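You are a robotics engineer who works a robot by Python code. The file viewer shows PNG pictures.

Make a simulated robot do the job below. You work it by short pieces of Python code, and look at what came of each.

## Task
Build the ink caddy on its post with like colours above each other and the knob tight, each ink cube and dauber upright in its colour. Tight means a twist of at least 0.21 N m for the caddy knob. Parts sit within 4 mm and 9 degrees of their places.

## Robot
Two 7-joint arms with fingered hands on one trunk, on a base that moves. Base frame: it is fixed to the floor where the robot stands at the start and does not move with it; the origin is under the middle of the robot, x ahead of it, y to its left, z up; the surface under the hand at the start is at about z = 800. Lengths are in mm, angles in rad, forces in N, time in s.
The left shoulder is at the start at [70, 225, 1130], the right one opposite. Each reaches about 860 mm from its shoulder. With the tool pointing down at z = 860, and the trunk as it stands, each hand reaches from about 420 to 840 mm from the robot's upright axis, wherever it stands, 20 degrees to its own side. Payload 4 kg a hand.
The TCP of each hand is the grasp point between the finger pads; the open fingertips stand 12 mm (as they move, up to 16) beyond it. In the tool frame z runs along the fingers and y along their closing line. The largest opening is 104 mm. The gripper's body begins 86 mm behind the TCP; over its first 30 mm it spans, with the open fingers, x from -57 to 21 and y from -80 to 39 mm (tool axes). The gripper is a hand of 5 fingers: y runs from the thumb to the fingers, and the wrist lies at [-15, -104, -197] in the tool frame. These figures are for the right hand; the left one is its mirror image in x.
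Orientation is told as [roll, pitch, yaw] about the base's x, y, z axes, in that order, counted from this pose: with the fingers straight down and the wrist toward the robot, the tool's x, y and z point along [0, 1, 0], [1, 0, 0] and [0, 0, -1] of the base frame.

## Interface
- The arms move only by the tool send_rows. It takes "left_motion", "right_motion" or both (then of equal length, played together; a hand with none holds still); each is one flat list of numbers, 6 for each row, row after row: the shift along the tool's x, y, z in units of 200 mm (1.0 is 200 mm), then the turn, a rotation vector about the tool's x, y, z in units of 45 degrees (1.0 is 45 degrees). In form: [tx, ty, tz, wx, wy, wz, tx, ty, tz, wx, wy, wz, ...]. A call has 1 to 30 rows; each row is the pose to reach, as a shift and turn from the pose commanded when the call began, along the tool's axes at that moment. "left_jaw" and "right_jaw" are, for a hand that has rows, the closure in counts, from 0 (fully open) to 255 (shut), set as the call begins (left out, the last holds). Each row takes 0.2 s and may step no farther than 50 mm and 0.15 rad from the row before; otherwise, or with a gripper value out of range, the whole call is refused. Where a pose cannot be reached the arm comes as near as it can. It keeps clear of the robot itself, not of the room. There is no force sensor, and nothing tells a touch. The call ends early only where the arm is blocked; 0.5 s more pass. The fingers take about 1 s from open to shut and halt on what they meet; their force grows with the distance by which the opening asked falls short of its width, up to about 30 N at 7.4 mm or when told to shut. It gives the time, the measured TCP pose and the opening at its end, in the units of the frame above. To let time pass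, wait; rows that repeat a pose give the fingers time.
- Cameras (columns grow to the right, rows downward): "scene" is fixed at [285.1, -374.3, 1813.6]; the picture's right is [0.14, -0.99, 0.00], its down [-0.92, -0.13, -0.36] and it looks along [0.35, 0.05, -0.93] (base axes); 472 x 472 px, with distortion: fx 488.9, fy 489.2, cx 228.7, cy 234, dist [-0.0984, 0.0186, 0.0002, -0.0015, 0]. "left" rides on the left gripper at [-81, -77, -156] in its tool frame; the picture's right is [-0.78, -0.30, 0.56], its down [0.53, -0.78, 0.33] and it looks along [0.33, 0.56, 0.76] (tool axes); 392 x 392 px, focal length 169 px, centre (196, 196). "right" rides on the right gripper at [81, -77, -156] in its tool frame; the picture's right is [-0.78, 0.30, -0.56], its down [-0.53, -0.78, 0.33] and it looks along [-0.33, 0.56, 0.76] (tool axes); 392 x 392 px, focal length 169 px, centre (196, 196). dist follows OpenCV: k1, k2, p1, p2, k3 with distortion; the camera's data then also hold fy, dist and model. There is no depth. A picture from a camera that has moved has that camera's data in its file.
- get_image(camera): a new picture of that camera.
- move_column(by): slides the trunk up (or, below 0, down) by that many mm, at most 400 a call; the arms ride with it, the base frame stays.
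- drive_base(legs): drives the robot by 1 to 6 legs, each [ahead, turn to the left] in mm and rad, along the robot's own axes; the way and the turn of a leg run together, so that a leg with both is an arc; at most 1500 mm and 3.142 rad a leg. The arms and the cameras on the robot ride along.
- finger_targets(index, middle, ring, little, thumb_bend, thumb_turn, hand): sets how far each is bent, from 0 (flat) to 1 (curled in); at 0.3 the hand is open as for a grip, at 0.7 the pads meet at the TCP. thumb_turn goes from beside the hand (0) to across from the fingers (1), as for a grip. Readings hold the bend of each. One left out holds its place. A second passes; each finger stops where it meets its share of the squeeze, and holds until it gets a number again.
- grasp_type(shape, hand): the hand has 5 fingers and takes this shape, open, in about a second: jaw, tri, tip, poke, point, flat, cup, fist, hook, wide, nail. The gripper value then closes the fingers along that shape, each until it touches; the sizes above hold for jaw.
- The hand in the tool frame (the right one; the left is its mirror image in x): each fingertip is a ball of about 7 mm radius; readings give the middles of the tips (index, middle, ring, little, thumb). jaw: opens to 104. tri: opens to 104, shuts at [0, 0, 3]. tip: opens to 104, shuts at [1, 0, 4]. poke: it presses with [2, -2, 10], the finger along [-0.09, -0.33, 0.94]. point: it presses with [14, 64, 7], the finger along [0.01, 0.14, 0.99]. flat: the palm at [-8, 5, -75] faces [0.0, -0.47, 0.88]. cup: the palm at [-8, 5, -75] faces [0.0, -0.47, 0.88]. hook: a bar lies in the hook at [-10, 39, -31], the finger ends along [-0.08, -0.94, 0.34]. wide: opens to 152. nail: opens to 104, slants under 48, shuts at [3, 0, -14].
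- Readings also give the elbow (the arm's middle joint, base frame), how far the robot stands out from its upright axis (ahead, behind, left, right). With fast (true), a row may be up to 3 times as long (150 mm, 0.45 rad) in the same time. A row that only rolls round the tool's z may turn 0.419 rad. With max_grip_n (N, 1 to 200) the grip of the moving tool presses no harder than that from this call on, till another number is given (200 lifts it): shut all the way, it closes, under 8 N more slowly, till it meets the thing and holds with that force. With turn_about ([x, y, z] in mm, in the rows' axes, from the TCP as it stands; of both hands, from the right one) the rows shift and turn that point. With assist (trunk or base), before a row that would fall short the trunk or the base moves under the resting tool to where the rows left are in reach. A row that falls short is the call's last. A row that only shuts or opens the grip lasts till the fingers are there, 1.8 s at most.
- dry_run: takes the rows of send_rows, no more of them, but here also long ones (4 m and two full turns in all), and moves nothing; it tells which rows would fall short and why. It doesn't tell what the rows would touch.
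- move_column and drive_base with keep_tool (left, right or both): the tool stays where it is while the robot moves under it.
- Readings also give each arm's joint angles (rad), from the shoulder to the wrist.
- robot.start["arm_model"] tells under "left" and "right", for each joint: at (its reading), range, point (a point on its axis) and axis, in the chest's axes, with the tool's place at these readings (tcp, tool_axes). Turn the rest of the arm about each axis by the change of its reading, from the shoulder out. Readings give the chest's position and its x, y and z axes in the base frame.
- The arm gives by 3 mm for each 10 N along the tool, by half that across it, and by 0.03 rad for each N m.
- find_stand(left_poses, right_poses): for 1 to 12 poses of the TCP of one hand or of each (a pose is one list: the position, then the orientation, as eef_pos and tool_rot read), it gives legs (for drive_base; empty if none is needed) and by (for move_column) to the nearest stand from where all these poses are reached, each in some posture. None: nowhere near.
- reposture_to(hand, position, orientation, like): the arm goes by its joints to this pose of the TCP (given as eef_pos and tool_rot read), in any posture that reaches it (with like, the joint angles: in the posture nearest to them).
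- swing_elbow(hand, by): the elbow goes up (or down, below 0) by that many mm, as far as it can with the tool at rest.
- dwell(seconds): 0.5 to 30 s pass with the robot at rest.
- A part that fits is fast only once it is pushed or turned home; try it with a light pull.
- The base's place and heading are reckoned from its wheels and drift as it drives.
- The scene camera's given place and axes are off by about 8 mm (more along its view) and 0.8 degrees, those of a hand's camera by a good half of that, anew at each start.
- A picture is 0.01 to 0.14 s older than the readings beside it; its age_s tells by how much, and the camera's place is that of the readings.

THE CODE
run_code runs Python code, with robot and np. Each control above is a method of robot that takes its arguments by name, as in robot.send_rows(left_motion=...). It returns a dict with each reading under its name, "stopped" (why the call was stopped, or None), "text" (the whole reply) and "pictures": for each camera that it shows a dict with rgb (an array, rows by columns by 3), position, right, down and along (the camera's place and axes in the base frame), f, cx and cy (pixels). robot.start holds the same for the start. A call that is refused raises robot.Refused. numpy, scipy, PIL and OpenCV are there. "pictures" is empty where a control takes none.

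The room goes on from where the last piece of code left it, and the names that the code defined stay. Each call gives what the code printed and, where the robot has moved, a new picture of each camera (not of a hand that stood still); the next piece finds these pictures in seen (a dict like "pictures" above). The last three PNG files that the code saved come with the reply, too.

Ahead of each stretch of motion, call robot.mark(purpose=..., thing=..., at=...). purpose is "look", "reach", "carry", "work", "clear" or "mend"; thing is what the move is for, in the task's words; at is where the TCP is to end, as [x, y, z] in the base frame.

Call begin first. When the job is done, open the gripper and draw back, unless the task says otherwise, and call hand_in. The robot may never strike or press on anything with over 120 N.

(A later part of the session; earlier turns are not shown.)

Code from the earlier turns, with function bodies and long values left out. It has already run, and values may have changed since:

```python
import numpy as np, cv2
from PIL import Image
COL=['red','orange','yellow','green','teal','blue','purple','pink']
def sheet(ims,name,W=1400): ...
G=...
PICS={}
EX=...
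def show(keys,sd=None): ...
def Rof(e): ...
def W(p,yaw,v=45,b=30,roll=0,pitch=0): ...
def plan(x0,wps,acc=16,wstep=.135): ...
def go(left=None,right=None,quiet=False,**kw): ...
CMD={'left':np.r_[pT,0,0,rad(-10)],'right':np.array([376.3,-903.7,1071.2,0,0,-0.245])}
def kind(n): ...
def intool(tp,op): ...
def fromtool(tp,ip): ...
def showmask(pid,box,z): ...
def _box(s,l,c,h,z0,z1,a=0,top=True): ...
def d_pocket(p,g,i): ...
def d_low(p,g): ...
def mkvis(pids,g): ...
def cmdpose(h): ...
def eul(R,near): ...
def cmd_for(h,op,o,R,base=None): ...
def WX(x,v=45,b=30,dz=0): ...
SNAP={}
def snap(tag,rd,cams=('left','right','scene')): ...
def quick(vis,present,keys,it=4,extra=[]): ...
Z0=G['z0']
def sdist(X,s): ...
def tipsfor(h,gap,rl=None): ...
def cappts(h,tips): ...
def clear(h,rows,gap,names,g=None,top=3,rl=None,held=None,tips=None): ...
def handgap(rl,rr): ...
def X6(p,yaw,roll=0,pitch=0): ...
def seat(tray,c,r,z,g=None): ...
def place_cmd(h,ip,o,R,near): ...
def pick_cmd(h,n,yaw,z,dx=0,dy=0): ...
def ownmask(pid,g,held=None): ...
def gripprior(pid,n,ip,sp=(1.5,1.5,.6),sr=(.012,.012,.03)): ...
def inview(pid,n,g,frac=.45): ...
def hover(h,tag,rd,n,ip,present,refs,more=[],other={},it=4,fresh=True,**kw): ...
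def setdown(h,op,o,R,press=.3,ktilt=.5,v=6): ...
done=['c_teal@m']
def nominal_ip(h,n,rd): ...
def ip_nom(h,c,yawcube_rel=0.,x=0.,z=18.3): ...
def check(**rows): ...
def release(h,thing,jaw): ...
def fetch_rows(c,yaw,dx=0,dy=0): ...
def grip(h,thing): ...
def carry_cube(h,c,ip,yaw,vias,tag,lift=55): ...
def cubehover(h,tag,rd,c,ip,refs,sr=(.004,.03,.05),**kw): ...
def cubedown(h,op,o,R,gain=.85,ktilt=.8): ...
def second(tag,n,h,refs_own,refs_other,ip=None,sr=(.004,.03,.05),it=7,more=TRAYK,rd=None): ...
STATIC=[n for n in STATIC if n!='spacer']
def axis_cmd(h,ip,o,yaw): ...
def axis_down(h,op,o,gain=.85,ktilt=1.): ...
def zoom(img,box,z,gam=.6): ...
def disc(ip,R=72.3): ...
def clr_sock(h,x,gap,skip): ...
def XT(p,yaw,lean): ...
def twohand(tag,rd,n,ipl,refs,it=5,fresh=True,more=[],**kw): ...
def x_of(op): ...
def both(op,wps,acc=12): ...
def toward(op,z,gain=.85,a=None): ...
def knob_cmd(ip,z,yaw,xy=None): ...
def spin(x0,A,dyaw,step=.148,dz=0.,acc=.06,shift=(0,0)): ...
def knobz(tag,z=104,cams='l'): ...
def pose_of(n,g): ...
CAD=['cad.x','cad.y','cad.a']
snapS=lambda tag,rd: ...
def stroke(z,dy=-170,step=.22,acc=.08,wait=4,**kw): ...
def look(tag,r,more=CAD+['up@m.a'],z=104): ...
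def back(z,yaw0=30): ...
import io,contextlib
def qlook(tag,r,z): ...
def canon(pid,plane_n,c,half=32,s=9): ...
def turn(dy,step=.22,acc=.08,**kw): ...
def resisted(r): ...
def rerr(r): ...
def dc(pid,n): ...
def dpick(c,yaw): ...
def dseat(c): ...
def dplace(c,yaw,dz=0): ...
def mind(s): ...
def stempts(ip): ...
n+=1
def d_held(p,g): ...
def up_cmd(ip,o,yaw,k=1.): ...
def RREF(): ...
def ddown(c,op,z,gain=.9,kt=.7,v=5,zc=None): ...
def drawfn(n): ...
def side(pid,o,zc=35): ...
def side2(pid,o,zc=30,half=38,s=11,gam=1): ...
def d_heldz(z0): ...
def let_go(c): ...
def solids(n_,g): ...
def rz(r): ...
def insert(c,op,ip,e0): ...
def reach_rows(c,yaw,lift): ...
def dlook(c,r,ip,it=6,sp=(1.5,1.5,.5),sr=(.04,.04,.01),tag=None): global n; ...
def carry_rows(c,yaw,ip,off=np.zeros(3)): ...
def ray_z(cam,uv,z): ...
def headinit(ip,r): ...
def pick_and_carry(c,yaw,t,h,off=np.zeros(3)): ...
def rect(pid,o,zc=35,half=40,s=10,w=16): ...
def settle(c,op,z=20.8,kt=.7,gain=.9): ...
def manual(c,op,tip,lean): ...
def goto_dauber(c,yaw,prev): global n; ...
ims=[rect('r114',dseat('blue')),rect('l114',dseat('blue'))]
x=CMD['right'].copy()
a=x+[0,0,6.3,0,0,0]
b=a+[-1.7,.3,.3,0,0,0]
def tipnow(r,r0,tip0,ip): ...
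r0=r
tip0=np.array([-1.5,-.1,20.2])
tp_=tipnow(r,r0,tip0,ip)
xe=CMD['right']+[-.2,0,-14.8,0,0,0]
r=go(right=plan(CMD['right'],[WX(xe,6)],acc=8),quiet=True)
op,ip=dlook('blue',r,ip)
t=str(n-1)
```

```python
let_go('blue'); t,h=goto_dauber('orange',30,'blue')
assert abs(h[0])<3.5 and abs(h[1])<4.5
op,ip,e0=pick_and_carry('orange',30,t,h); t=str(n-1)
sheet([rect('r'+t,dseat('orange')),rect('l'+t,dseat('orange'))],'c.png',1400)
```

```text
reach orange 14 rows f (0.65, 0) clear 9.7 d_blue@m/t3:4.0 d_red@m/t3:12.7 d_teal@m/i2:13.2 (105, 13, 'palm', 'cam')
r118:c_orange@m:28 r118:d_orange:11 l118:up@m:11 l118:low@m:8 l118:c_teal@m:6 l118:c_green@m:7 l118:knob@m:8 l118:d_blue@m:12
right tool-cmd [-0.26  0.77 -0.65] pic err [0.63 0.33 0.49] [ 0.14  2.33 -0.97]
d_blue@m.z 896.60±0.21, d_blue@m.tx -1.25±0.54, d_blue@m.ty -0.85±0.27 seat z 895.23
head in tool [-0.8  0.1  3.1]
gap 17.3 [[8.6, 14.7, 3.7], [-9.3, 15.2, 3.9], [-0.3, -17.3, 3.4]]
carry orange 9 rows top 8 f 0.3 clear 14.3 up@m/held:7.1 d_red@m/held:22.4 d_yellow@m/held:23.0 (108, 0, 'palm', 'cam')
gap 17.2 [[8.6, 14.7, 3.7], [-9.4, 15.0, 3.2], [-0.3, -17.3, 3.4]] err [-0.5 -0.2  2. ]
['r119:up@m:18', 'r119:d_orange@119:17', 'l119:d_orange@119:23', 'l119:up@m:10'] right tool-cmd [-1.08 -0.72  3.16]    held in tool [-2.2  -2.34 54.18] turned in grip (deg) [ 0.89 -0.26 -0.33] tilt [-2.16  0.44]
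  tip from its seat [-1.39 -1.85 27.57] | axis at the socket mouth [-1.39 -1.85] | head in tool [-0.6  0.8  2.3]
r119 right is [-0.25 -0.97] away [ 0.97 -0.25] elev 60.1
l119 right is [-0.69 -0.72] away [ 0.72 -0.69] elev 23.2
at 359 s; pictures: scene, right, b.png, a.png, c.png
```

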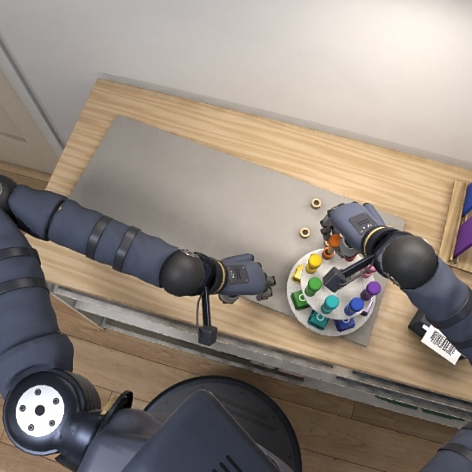

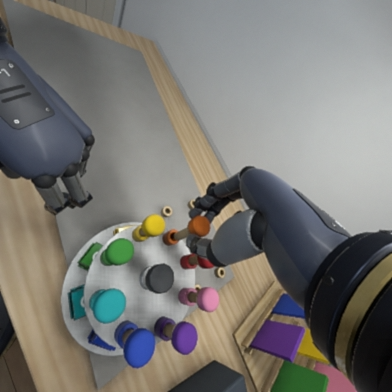

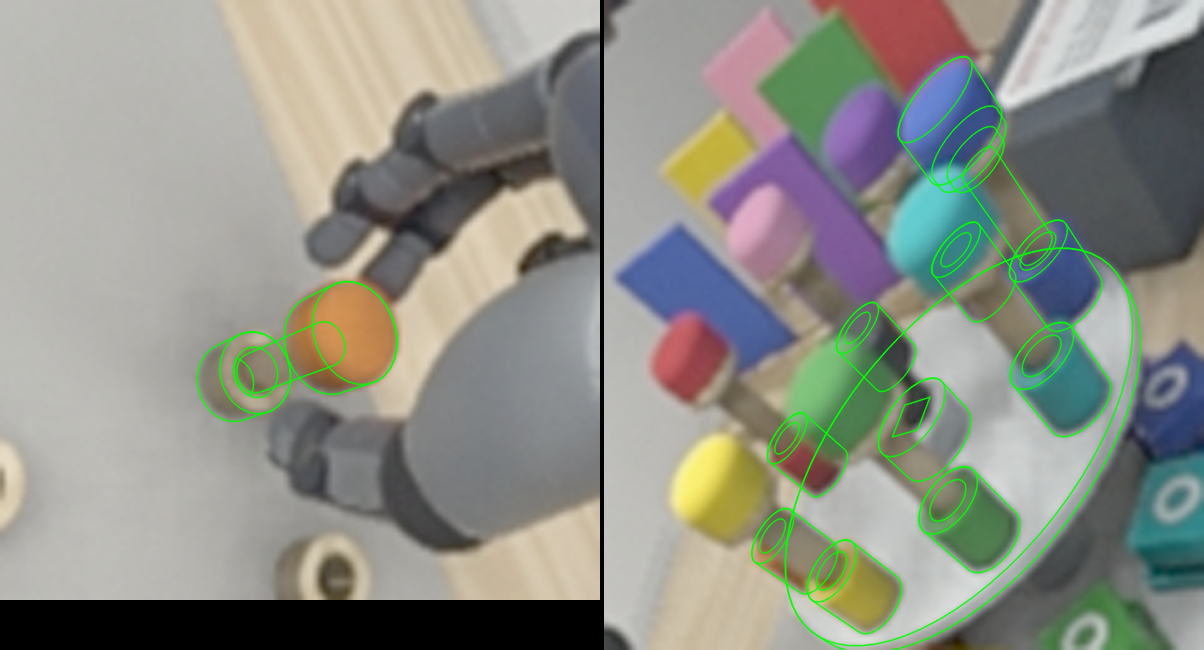

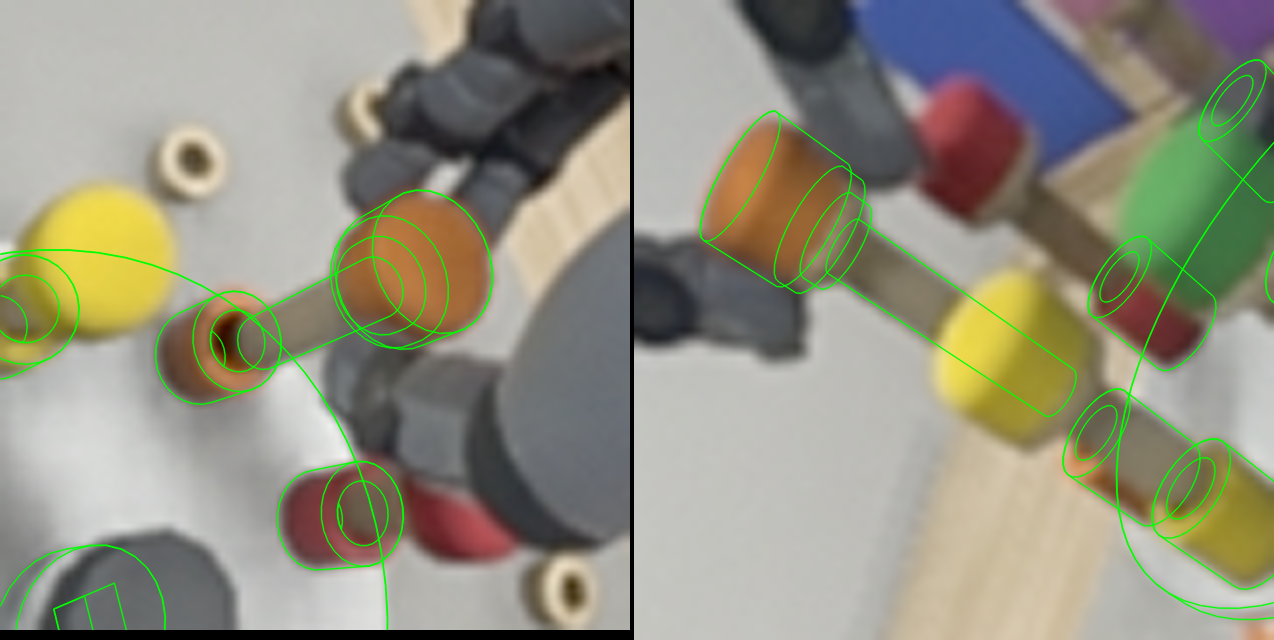

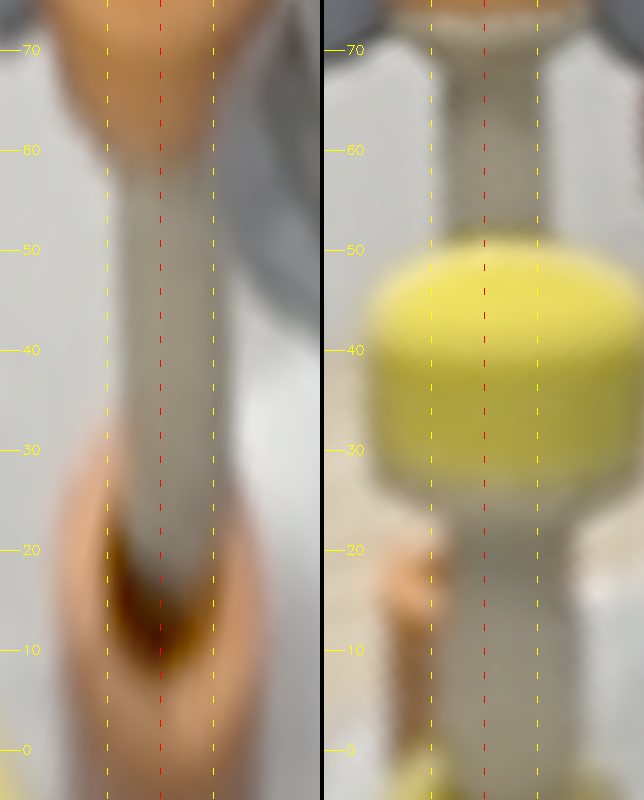

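```python
r0=SNAP[t]['rd']; op=manual('orange',op,[-1.3,-1.8,27.6],[.4,1.8]); tip0=op[0]-dseat('orange')
robot.mark(purpose='carry',thing='orange dauber',at=[float(v) for v in CMD['right'][:3]-[0,0,27]])
r=settle('orange',op,z=21.5,kt=.5,gain=.75); e0=rz(r); tp_=tipnow(r,r0,tip0,ip); print('tip by readings',tp_.round(2))
op,ip=dlook('orange',r,ip); t=str(n-1)
sheet([rect('r'+t,dseat('orange')),rect('l'+t,dseat('orange'))],'c.png',1400)
```

```text
d_yellow@m/t3:21.9 d_red@m/t3:22.5 knob@m/t3:32.8
err [-1.   0.1  0.5] [[8.4, 14.4, 4.4], [-9.4, 15.0, 3.2], [-0.3, -17.3, 3.4]]
tip by readings [-0.84  0.13 19.97]
['r120:up@m:17', 'r120:d_orange@120:14', 'l120:d_orange@120:27', 'l120:up@m:10'] right tool-cmd [ 0.22 -0.05  1.67]    held in tool [-2.23 -2.22 54.04] turned in grip (deg) [-0.15 -0.29  0.4 ] tilt [-1.26  0.1 ]
  tip from its seat [ 0.9   0.4  20.13] | axis at the socket mouth [0.9 0.4] | head in tool [-0.4  0.8  2.2]
r120 right is [-0.24 -0.97] away [ 0.97 -0.24] elev 59.7
l120 right is [-0.69 -0.72] away [ 0.72 -0.69] elev 23.2
at 360 s; pictures: scene, right, a.png, c.png
```

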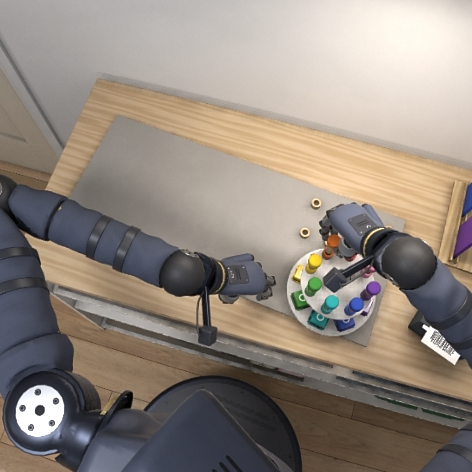

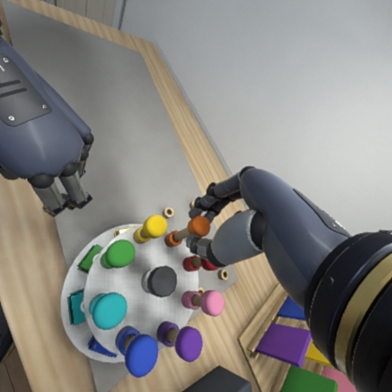

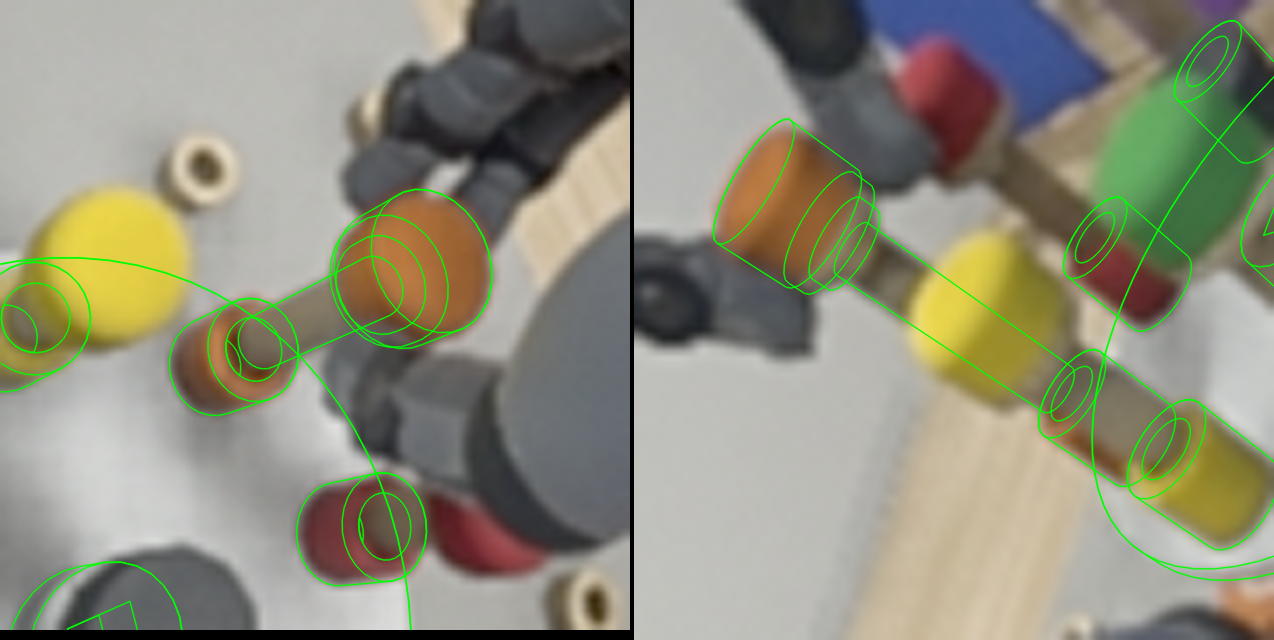

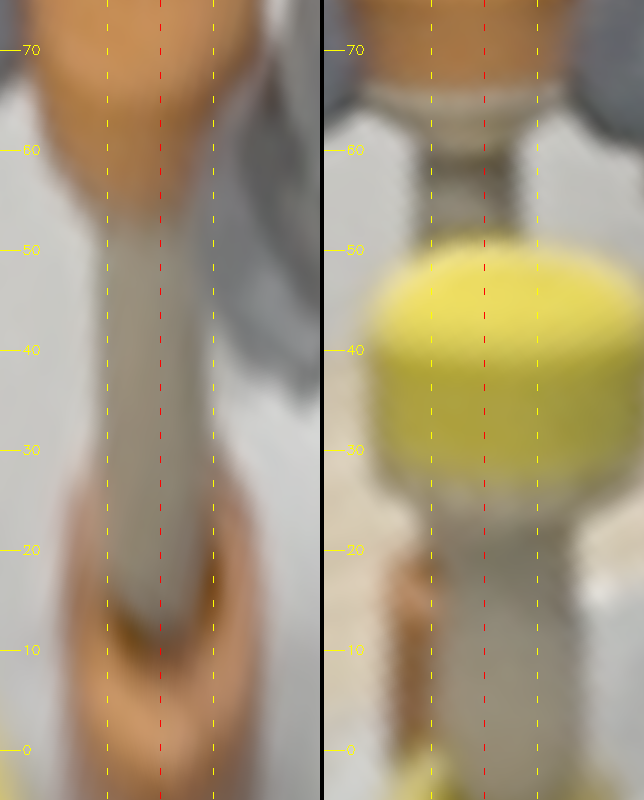

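```python
op=manual('orange',op,[.35,.25,20.1],[0,.8])
ok,op,ip=insert('orange',op,ip,e0); print(ok); t=str(n-1)
sheet([rect('r'+t,dseat('orange')),rect('l'+t,dseat('orange'))],'c.png',1400)
```

```text
err [-1.1  0.6 -0.6] gap 17.3
['r121:up@m:17', 'r121:d_orange@121:15', 'l121:d_orange@121:10', 'l121:up@m:10'] right tool-cmd [-1.04  0.07 -0.32]    held in tool [-3.02 -1.38 54.11] turned in grip (deg) [-0.67 -0.59 -0.39] tilt [-0.96 -0.68]
  tip from its seat [ 0.34 -0.03 10.48] | axis at the socket mouth [0.25 0.1 ] | head in tool [-0.6  1.1  2.2]
err [ 0.4 -1.5 -1.3]
['r122:up@m:19', 'r122:d_orange@122:16', 'l122:d_orange@122:8', 'l122:up@m:10'] right tool-cmd [-0.   -1.11  0.22]    held in tool [-3.79 -0.89 54.49] turned in grip (deg) [-0.35 -0.8  -0.26] tilt [-0.96 -1.25]
  tip from its seat [ 2.34 -1.91  0.38] | axis at the socket mouth [ 1.96 -1.62] | head in tool [-1.2  1.2  2.6]
True
r122 right is [-0.22 -0.98] away [ 0.98 -0.22] elev 57.4
l122 right is [-0.69 -0.72] away [ 0.72 -0.69] elev 23.2
at 362 s; pictures: scene, right, a.png, c.png
```

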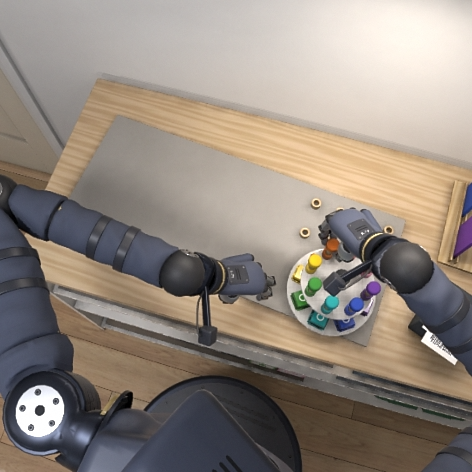

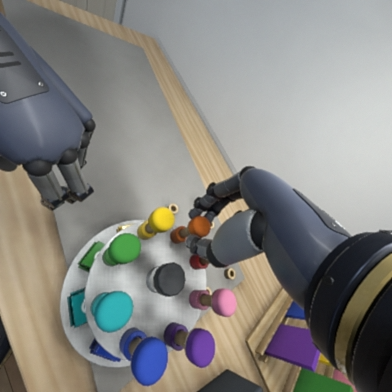

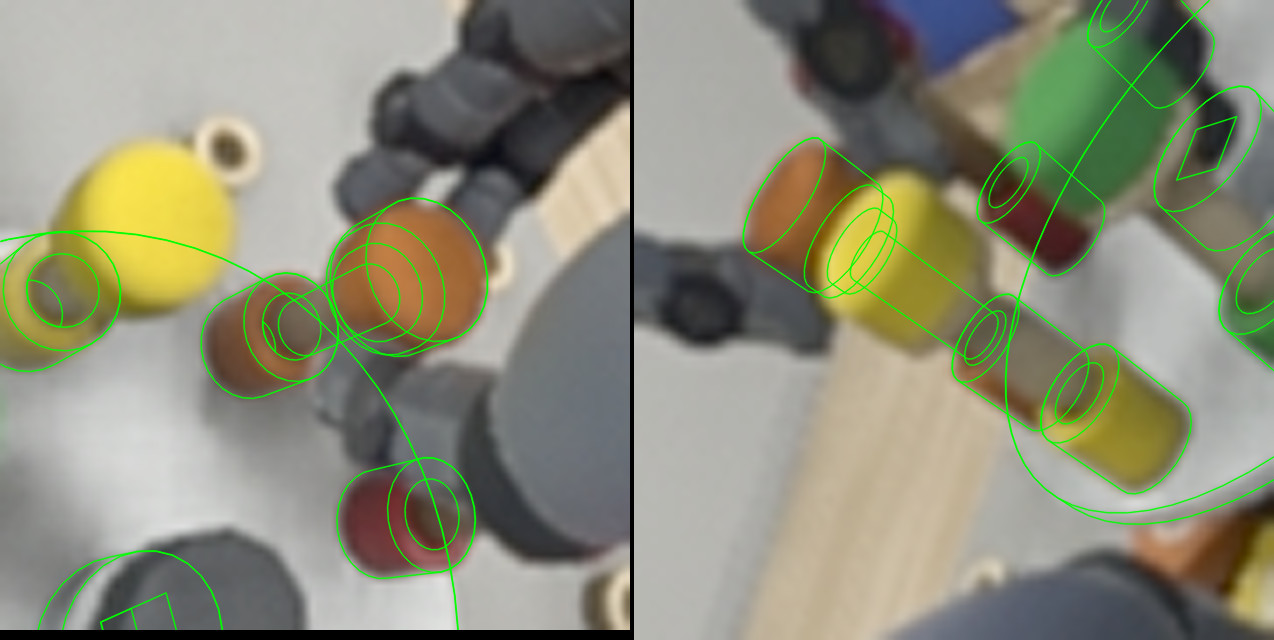

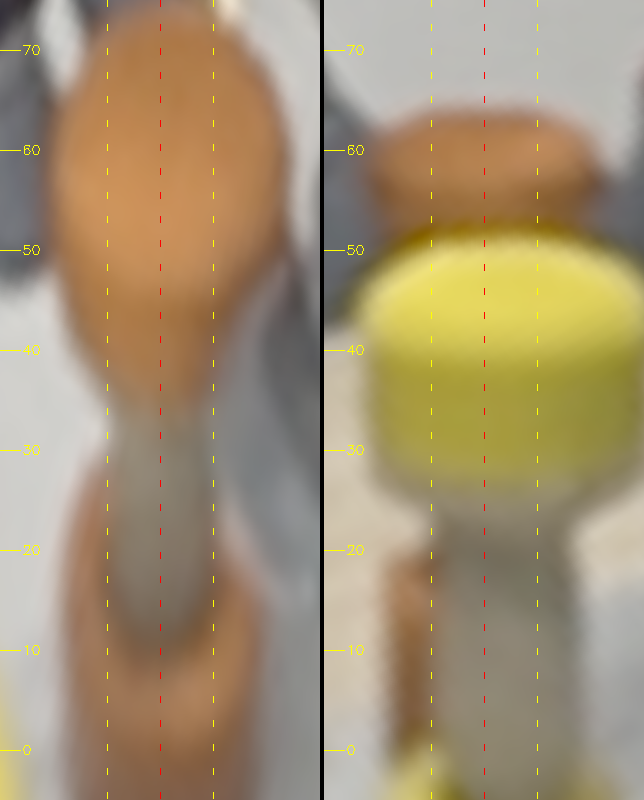

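```python
let_go('orange')
x0=CMD['right'].copy(); xl0=CMD['left'].copy()
rr=plan(x0,[WX(x0,16,10,dz=36),W([590,-600,Z0+200],38,35,45),W([545,-735,Z0+175],52,30)],acc=14)
rl=plan(xl0,[W([495,-320,Z0+105],-68,20)],acc=10)
print(clear('right',rr[3:],31,STATIC+done),clear('right',rr[-1],80,STATIC+done),clear('left',rl,42,STATIC+done),handgap(rl,rr)); check(left=rl,right=rr)
robot.mark(purpose='clear',thing='ink caddy',at=[float(v) for v in rr[-1][:3]])
r=go(left=rl,right=rr); rF=r
snap('F',r)
sheet([zoom(PICS['sF']['img'],(270,185,420,345),5,1),zoom(PICS['rF']['img'],(90,60,260,230),4.5,.8)],'a.png',1600)
Image.fromarray(zoom(PICS['lF']['img'],(100,50,240,190),7,.8)).save('b.png')
```

```text
d_pink@m/t3:30.2 d_red@m/m3:30.8 d_orange@m/i3:32.1 d_pink@m/i2:77.6 d_purple@m/i2:81.3 printer/t3:99.9 up@m/m1:56.2 c_green@m/i2:62.4 d_green@m/m1:67.0 (119, 0, 'm1', 'i3')
Traceback (most recent call last):
  File "code177", line 5, in <module>
    print(clear('right',rr[3:],31,STATIC+done),clear('right',rr[-1],80,STATIC+done),clear('left',rl,42,STATIC+done),handgap(rl,rr)); check(left=rl,right=rr)
                                                                                                                                     ~~~~~^^^^^^^^^^^^^^^^^^
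  File "code56", line 4, in check
    t=dry(**rows); assert t.startswith('every row'),t
                          ~~~~~~~~~~~~^^^^^^^^^^^^^
AssertionError: left hand would fall short: row 6, 7, 8, 9, 10, 11 (row 6: joint 4 at its end (1 is at the shoulder); short by 5.0 mm and 0.0 rad; the last pose is in reach with the trunk moved by 50.0 mm; with assist the robot looks for a place from which the rows are in reach)
left fingertips at the last pose, as now bent (base frame): [[498.0, -348.0, 909.0], [514.0, -342.0, 910.0], [516.0, -304.0, 968.0], [526.0, -298.0, 975.0], [483.0, -293.0, 910.0]]
right fingertips at the last pose, as now bent (base frame): [[553.0, -712.0, 978.0], [566.0, -724.0, 978.0], [561.0, -756.0, 1040.0], [568.0, -765.0, 1045.0], [531.0, -755.0, 979.0]]
at 363 s; pictures: scene, right
```

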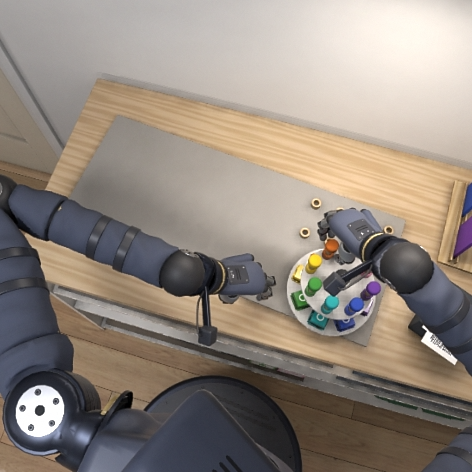

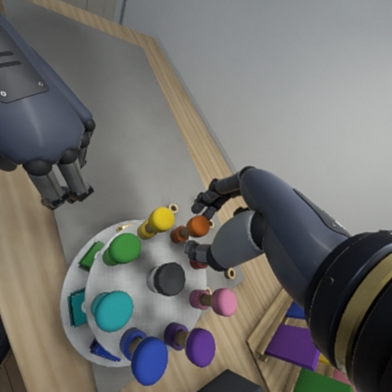

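```python
rl=plan(xl0,[W([560,-310,Z0+100],-76,20)],acc=10)
print(clear('left',rl,42,STATIC+done),handgap(rl,rr)); check(left=rl,right=rr)
robot.mark(purpose='clear',thing='ink caddy',at=[float(v) for v in rr[-1][:3]])
r=go(left=rl,right=rr); rF=r
snap('F',r)
sheet([zoom(PICS['sF']['img'],(270,185,420,345),5,1),zoom(PICS['rF']['img'],(90,60,260,230),4.5,.8)],'a.png',1600)
Image.fromarray(zoom(PICS['lF']['img'],(100,50,240,190),7,.8)).save('b.png')
```

```text
up@m/m1:55.4 c_green@m/i2:61.1 low@m/i2:66.0 (117, 0, 'm1', 'i3')
t 365.8 stopped: None chest z 1129.1
  left [560.1, -310.6, 907.6] err [ 0.1  -0.6   0.16] rot err mrad [ 0. -5. -4.] gap 42.6 bend [0.55, 0.54, 0.95, 0.97, 0.53, 1.0] 
     tips [[-7.3, 27.2, 4.3], [8.8, 27.4, 3.1], [-1.7, -28.9, 3.2]] q [1.74, 1.107, -1.857, 2.274, 1.477, -0.771, 0.105]
  right [546.5, -734.2, 982.1] err [ 1.5   0.8  -0.34] rot err mrad [ 0. -6. -3.] gap 31.0 bend [0.58, 0.59, 0.95, 0.96, 0.58, 1.0] 
     tips [[8.6, 23.6, 4.1], [-8.5, 22.5, 4.3], [-1.4, -23.3, 3.1]] q [1.086, 1.126, -0.787, 1.796, 1.785, -1.388, -0.552]
lF camera-reading [1.66 1.46 0.41] [ 0.09 -0.23 -0.35]
rF camera-reading [-2.24  0.4   0.21] [-0.95  1.36 -1.04]
at 366 s; pictures: scene, right, left, a.png, b.png
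```

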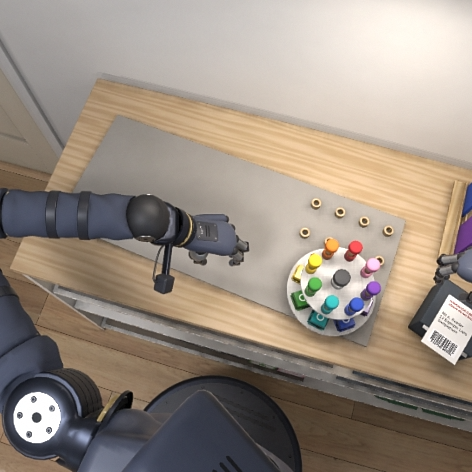

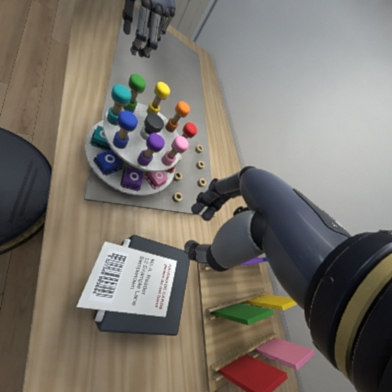

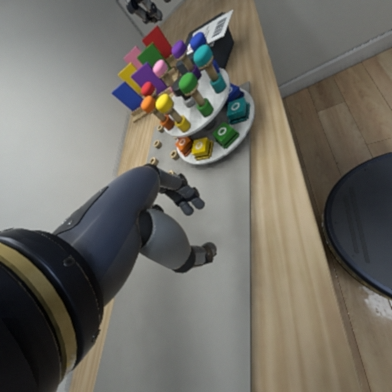

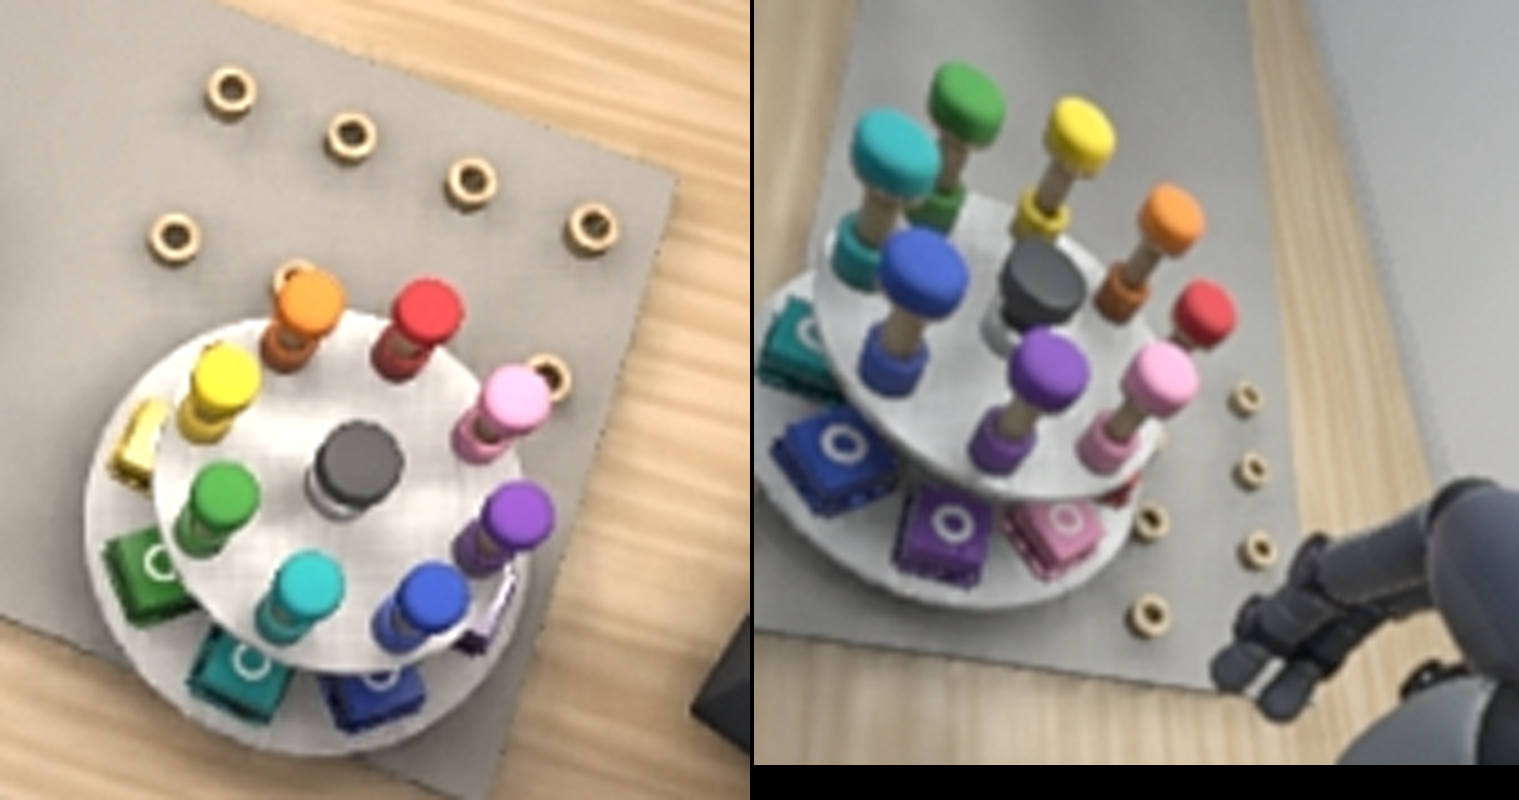

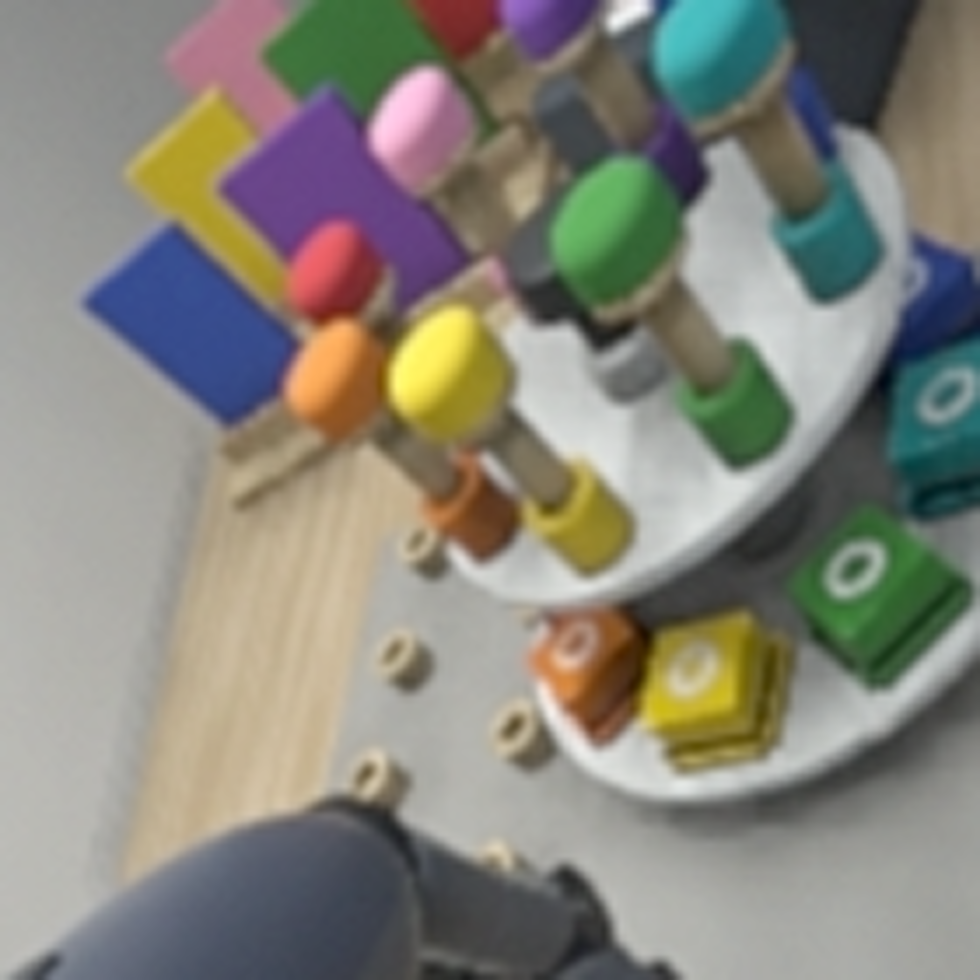

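```python
for p in ('lF','rF'): EX[p]=ownmask(p,G)
DM=[m for m in done if m[:2]=='d_']
ks=list(SNAP['F']['ks'])
vis={'lF':['up@m','low@m','c_teal@m','c_green@m','c_yellow@m','c_orange@m'],'rF':['up@m','low@m','c_teal@m','c_blue@m','c_purple@m','c_pink@m'],'sF':['up@m','low@m','c_teal@m','c_blue@m','c_green@m']}
with contextlib.redirect_stdout(io.StringIO()): sd=quick(vis,STATIC+done,ks+CAD+['up@m.a'],it=6)
show(CAD+['up@m.a','low@m.a'][:1],sd); print('low yaw',np.degrees(G['low@m.a']))
for m in DM:
    K=[m+'.'+k for k in ('z','tx','ty')]
    with contextlib.redirect_stdout(io.StringIO()): sd=quick({p:[m] for p in ('lF','rF','sF')},STATIC+done,K,it=6)
    o,R=pose_of(m,G); c=m[2:-2]; print(m,'z over floor %.1f'%(o[2]-dseat(c)[2]),'lean %.1f deg'%np.degrees(np.arccos(R[2,2])),'head off %.1f'%np.linalg.norm((o+R[:,2]*55-dseat(c))[:2]))
g0=dict(G)
for c,ps in (('green',['lF','sF']),('yellow',['lF','sF']),('orange',['lF']),('teal',['lF','rF','sF']),('blue',['rF','sF']),('purple',['rF']),('pink',['rF']),('red',['r103'])):
    m='c_'+c+'@m'; K=[m+'.'+k for k in (('x','y','z','a','tx','ty') if len(ps)>1 else ('z','a','tx','ty'))]
    with contextlib.redirect_stdout(io.StringIO()): sd=quick({p:[m] for p in ps},STATIC+done,K,it=5)
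    o,R=pose_of(m,G); so,sR=seat('low@m',c,G['lo_r'],G['lo_t']); da=np.degrees(np.arctan2((sR.T@R)[1,0],(sR.T@R)[0,0])); print(m,(o-so).round(1),'lean %.1f'%np.degrees(np.arccos(R[2,2])),'turn %.1f'%((da+45)%90-45))
# the things around, against the first picture from this stand
sheet([zoom(PICS['s47']['img'],(0,60,472,400),1.6,1),zoom(PICS['sF']['img'],(0,60,472,400),1.6,1)],'a.png',1600)
```

```text
cad.x -0.48±0.02, cad.y 0.44±0.02, cad.a 0.12±0.03, up@m.a -18.80±0.03
low yaw -19.18787144714426
d_purple@m z over floor 0.5 lean 0.3 deg head off 0.4
d_red@m z over floor 0.8 lean 0.7 deg head off 0.8
d_yellow@m z over floor 0.5 lean 0.7 deg head off 0.8
d_teal@m z over floor 0.8 lean 0.6 deg head off 0.5
d_green@m z over floor 0.6 lean 0.6 deg head off 0.7
d_pink@m z over floor 1.0 lean 0.7 deg head off 0.7
d_blue@m z over floor 0.2 lean 0.5 deg head off 0.5
d_orange@m z over floor 0.5 lean 0.5 deg head off 0.6
c_green@m [0.5 0.5 1.2] lean 1.0 turn -1.2
c_yellow@m [-0.7  0.1  1.4] lean 2.0 turn -0.0
c_orange@m [-0.2  0.6 -0. ] lean 2.5 turn -0.8
c_teal@m [-0.4 -1.4  0.8] lean 3.5 turn 0.7
c_blue@m [0.3 0.3 0.8] lean 0.7 turn 0.2
c_purple@m [-0.4 -0.   0.8] lean 1.5 turn -0.9
c_pink@m [0.4 0.1 3. ] lean 5.0 turn 1.2
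c_red@m [ 0.3 -0.1  1.3] lean 3.2 turn 1.5
at 366 s; pictures: a.png
```

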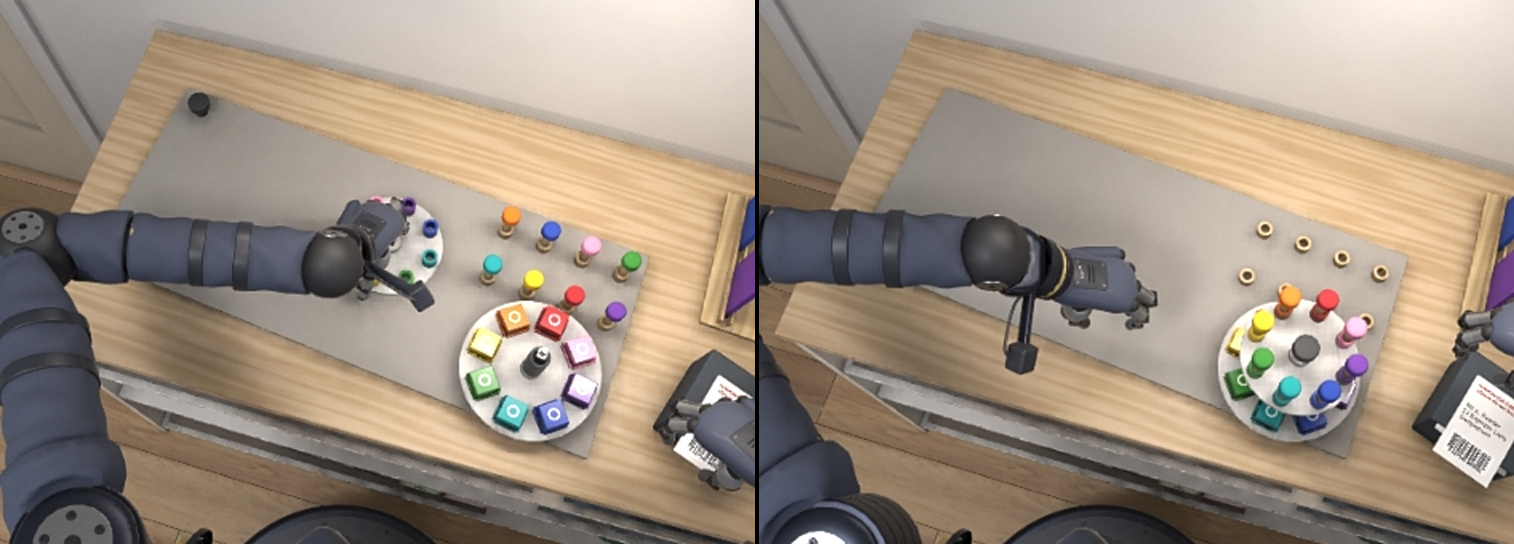

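```python
for c in COL:
    m='c_'+c+'@m'
    for k in ('x','y','z','a','tx','ty'): G[m+'.'+k]=g0[m+'.'+k]
ims=[]
for c,ps in (('pink',['r103','r108','r111','r86','rF']),('red',['r103','r108','r98']),('teal',['lF','l118','r117','l83']),('orange',['r98','l82','lF']),('green',['l118','l82','lF','l83']),('purple',['r103','r111','r86','rF']),('blue',['r117','r103','rF']),('yellow',['l82','l83','lF'])):
    m='c_'+c+'@m'; K=[m+'.'+k for k in ('x','y','z','a','tx','ty')]
    with contextlib.redirect_stdout(io.StringIO()): sd=quick({p:[m] for p in ps},['base','post']+done,K,it=5)
    o,R=pose_of(m,G); so,sR=seat('low@m',c,G['lo_r'],G['lo_t']); da=np.degrees(np.arctan2((sR.T@R)[1,0],(sR.T@R)[0,0])); print(m,(o-so).round(1),'lean %.1f'%np.degrees(np.arccos(R[2,2])),'turn %.1f'%((da+45)%90-45))
sheet([zoom(PICS['r103']['img'],(80,50,220,190),5,.7),zoom(PICS['r108']['img'],(30,90,190,250),4.4,.7)],'a.png',1600)
print(rF['left_finger_gap'], rF['right_finger_gap'])
```

```text
c_pink@m [ 0.3 -0.1  0.3] lean 0.2 turn -0.2
c_red@m [ 1.5 -0.5  0.7] lean 2.5 turn -0.7
c_teal@m [-1.4 -0.2  1.1] lean 5.3 turn 0.2
c_orange@m [-0.2  1.7 -0.7] lean 5.2 turn -0.1
c_green@m [-0.5  0.6  0.6] lean 4.2 turn -3.4
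c_purple@m [-0.9 -0.6  0.6] lean 1.6 turn -0.2
c_blue@m [-0.1 -0.   0.4] lean 1.6 turn 0.2
c_yellow@m [-0.5  1.6  1.3] lean 3.9 turn -0.2
42.6 31.0
at 366 s; pictures: a.png
```

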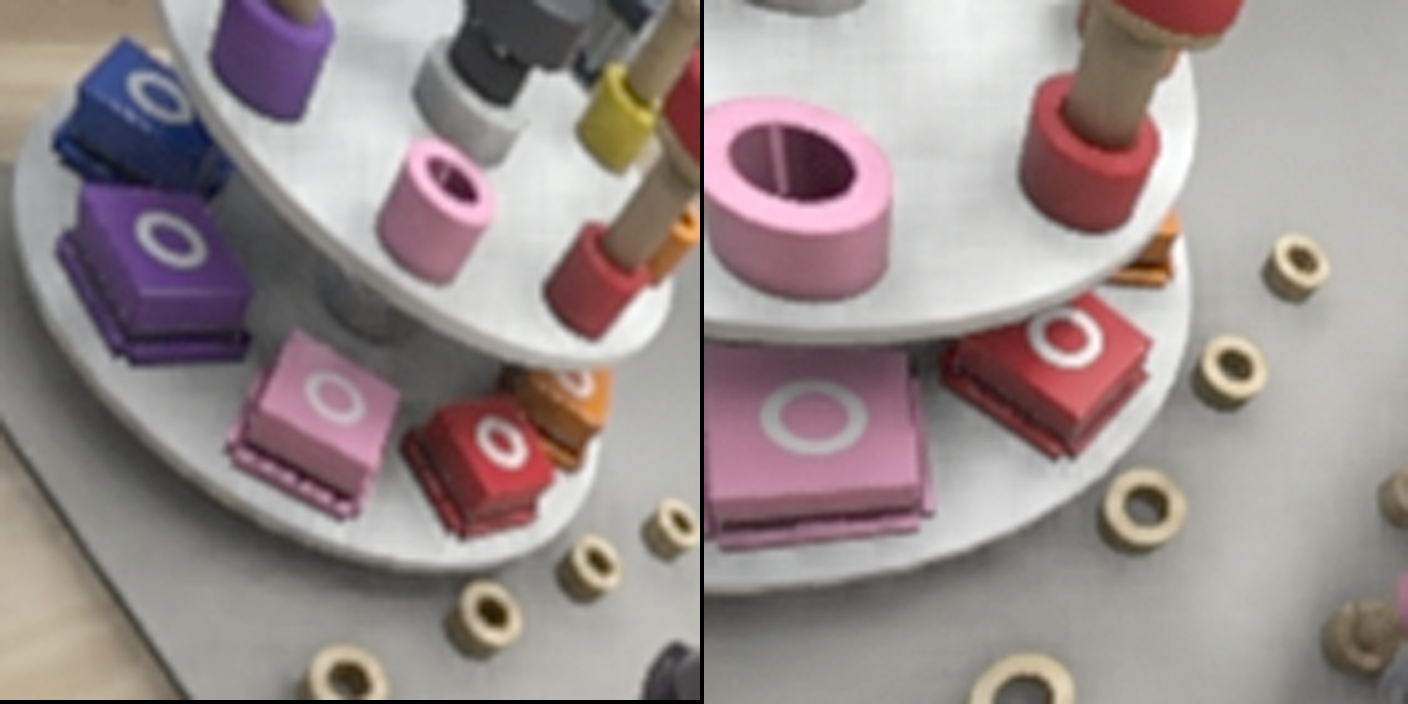

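Request:
hand_in()

```text
Handed in.
```

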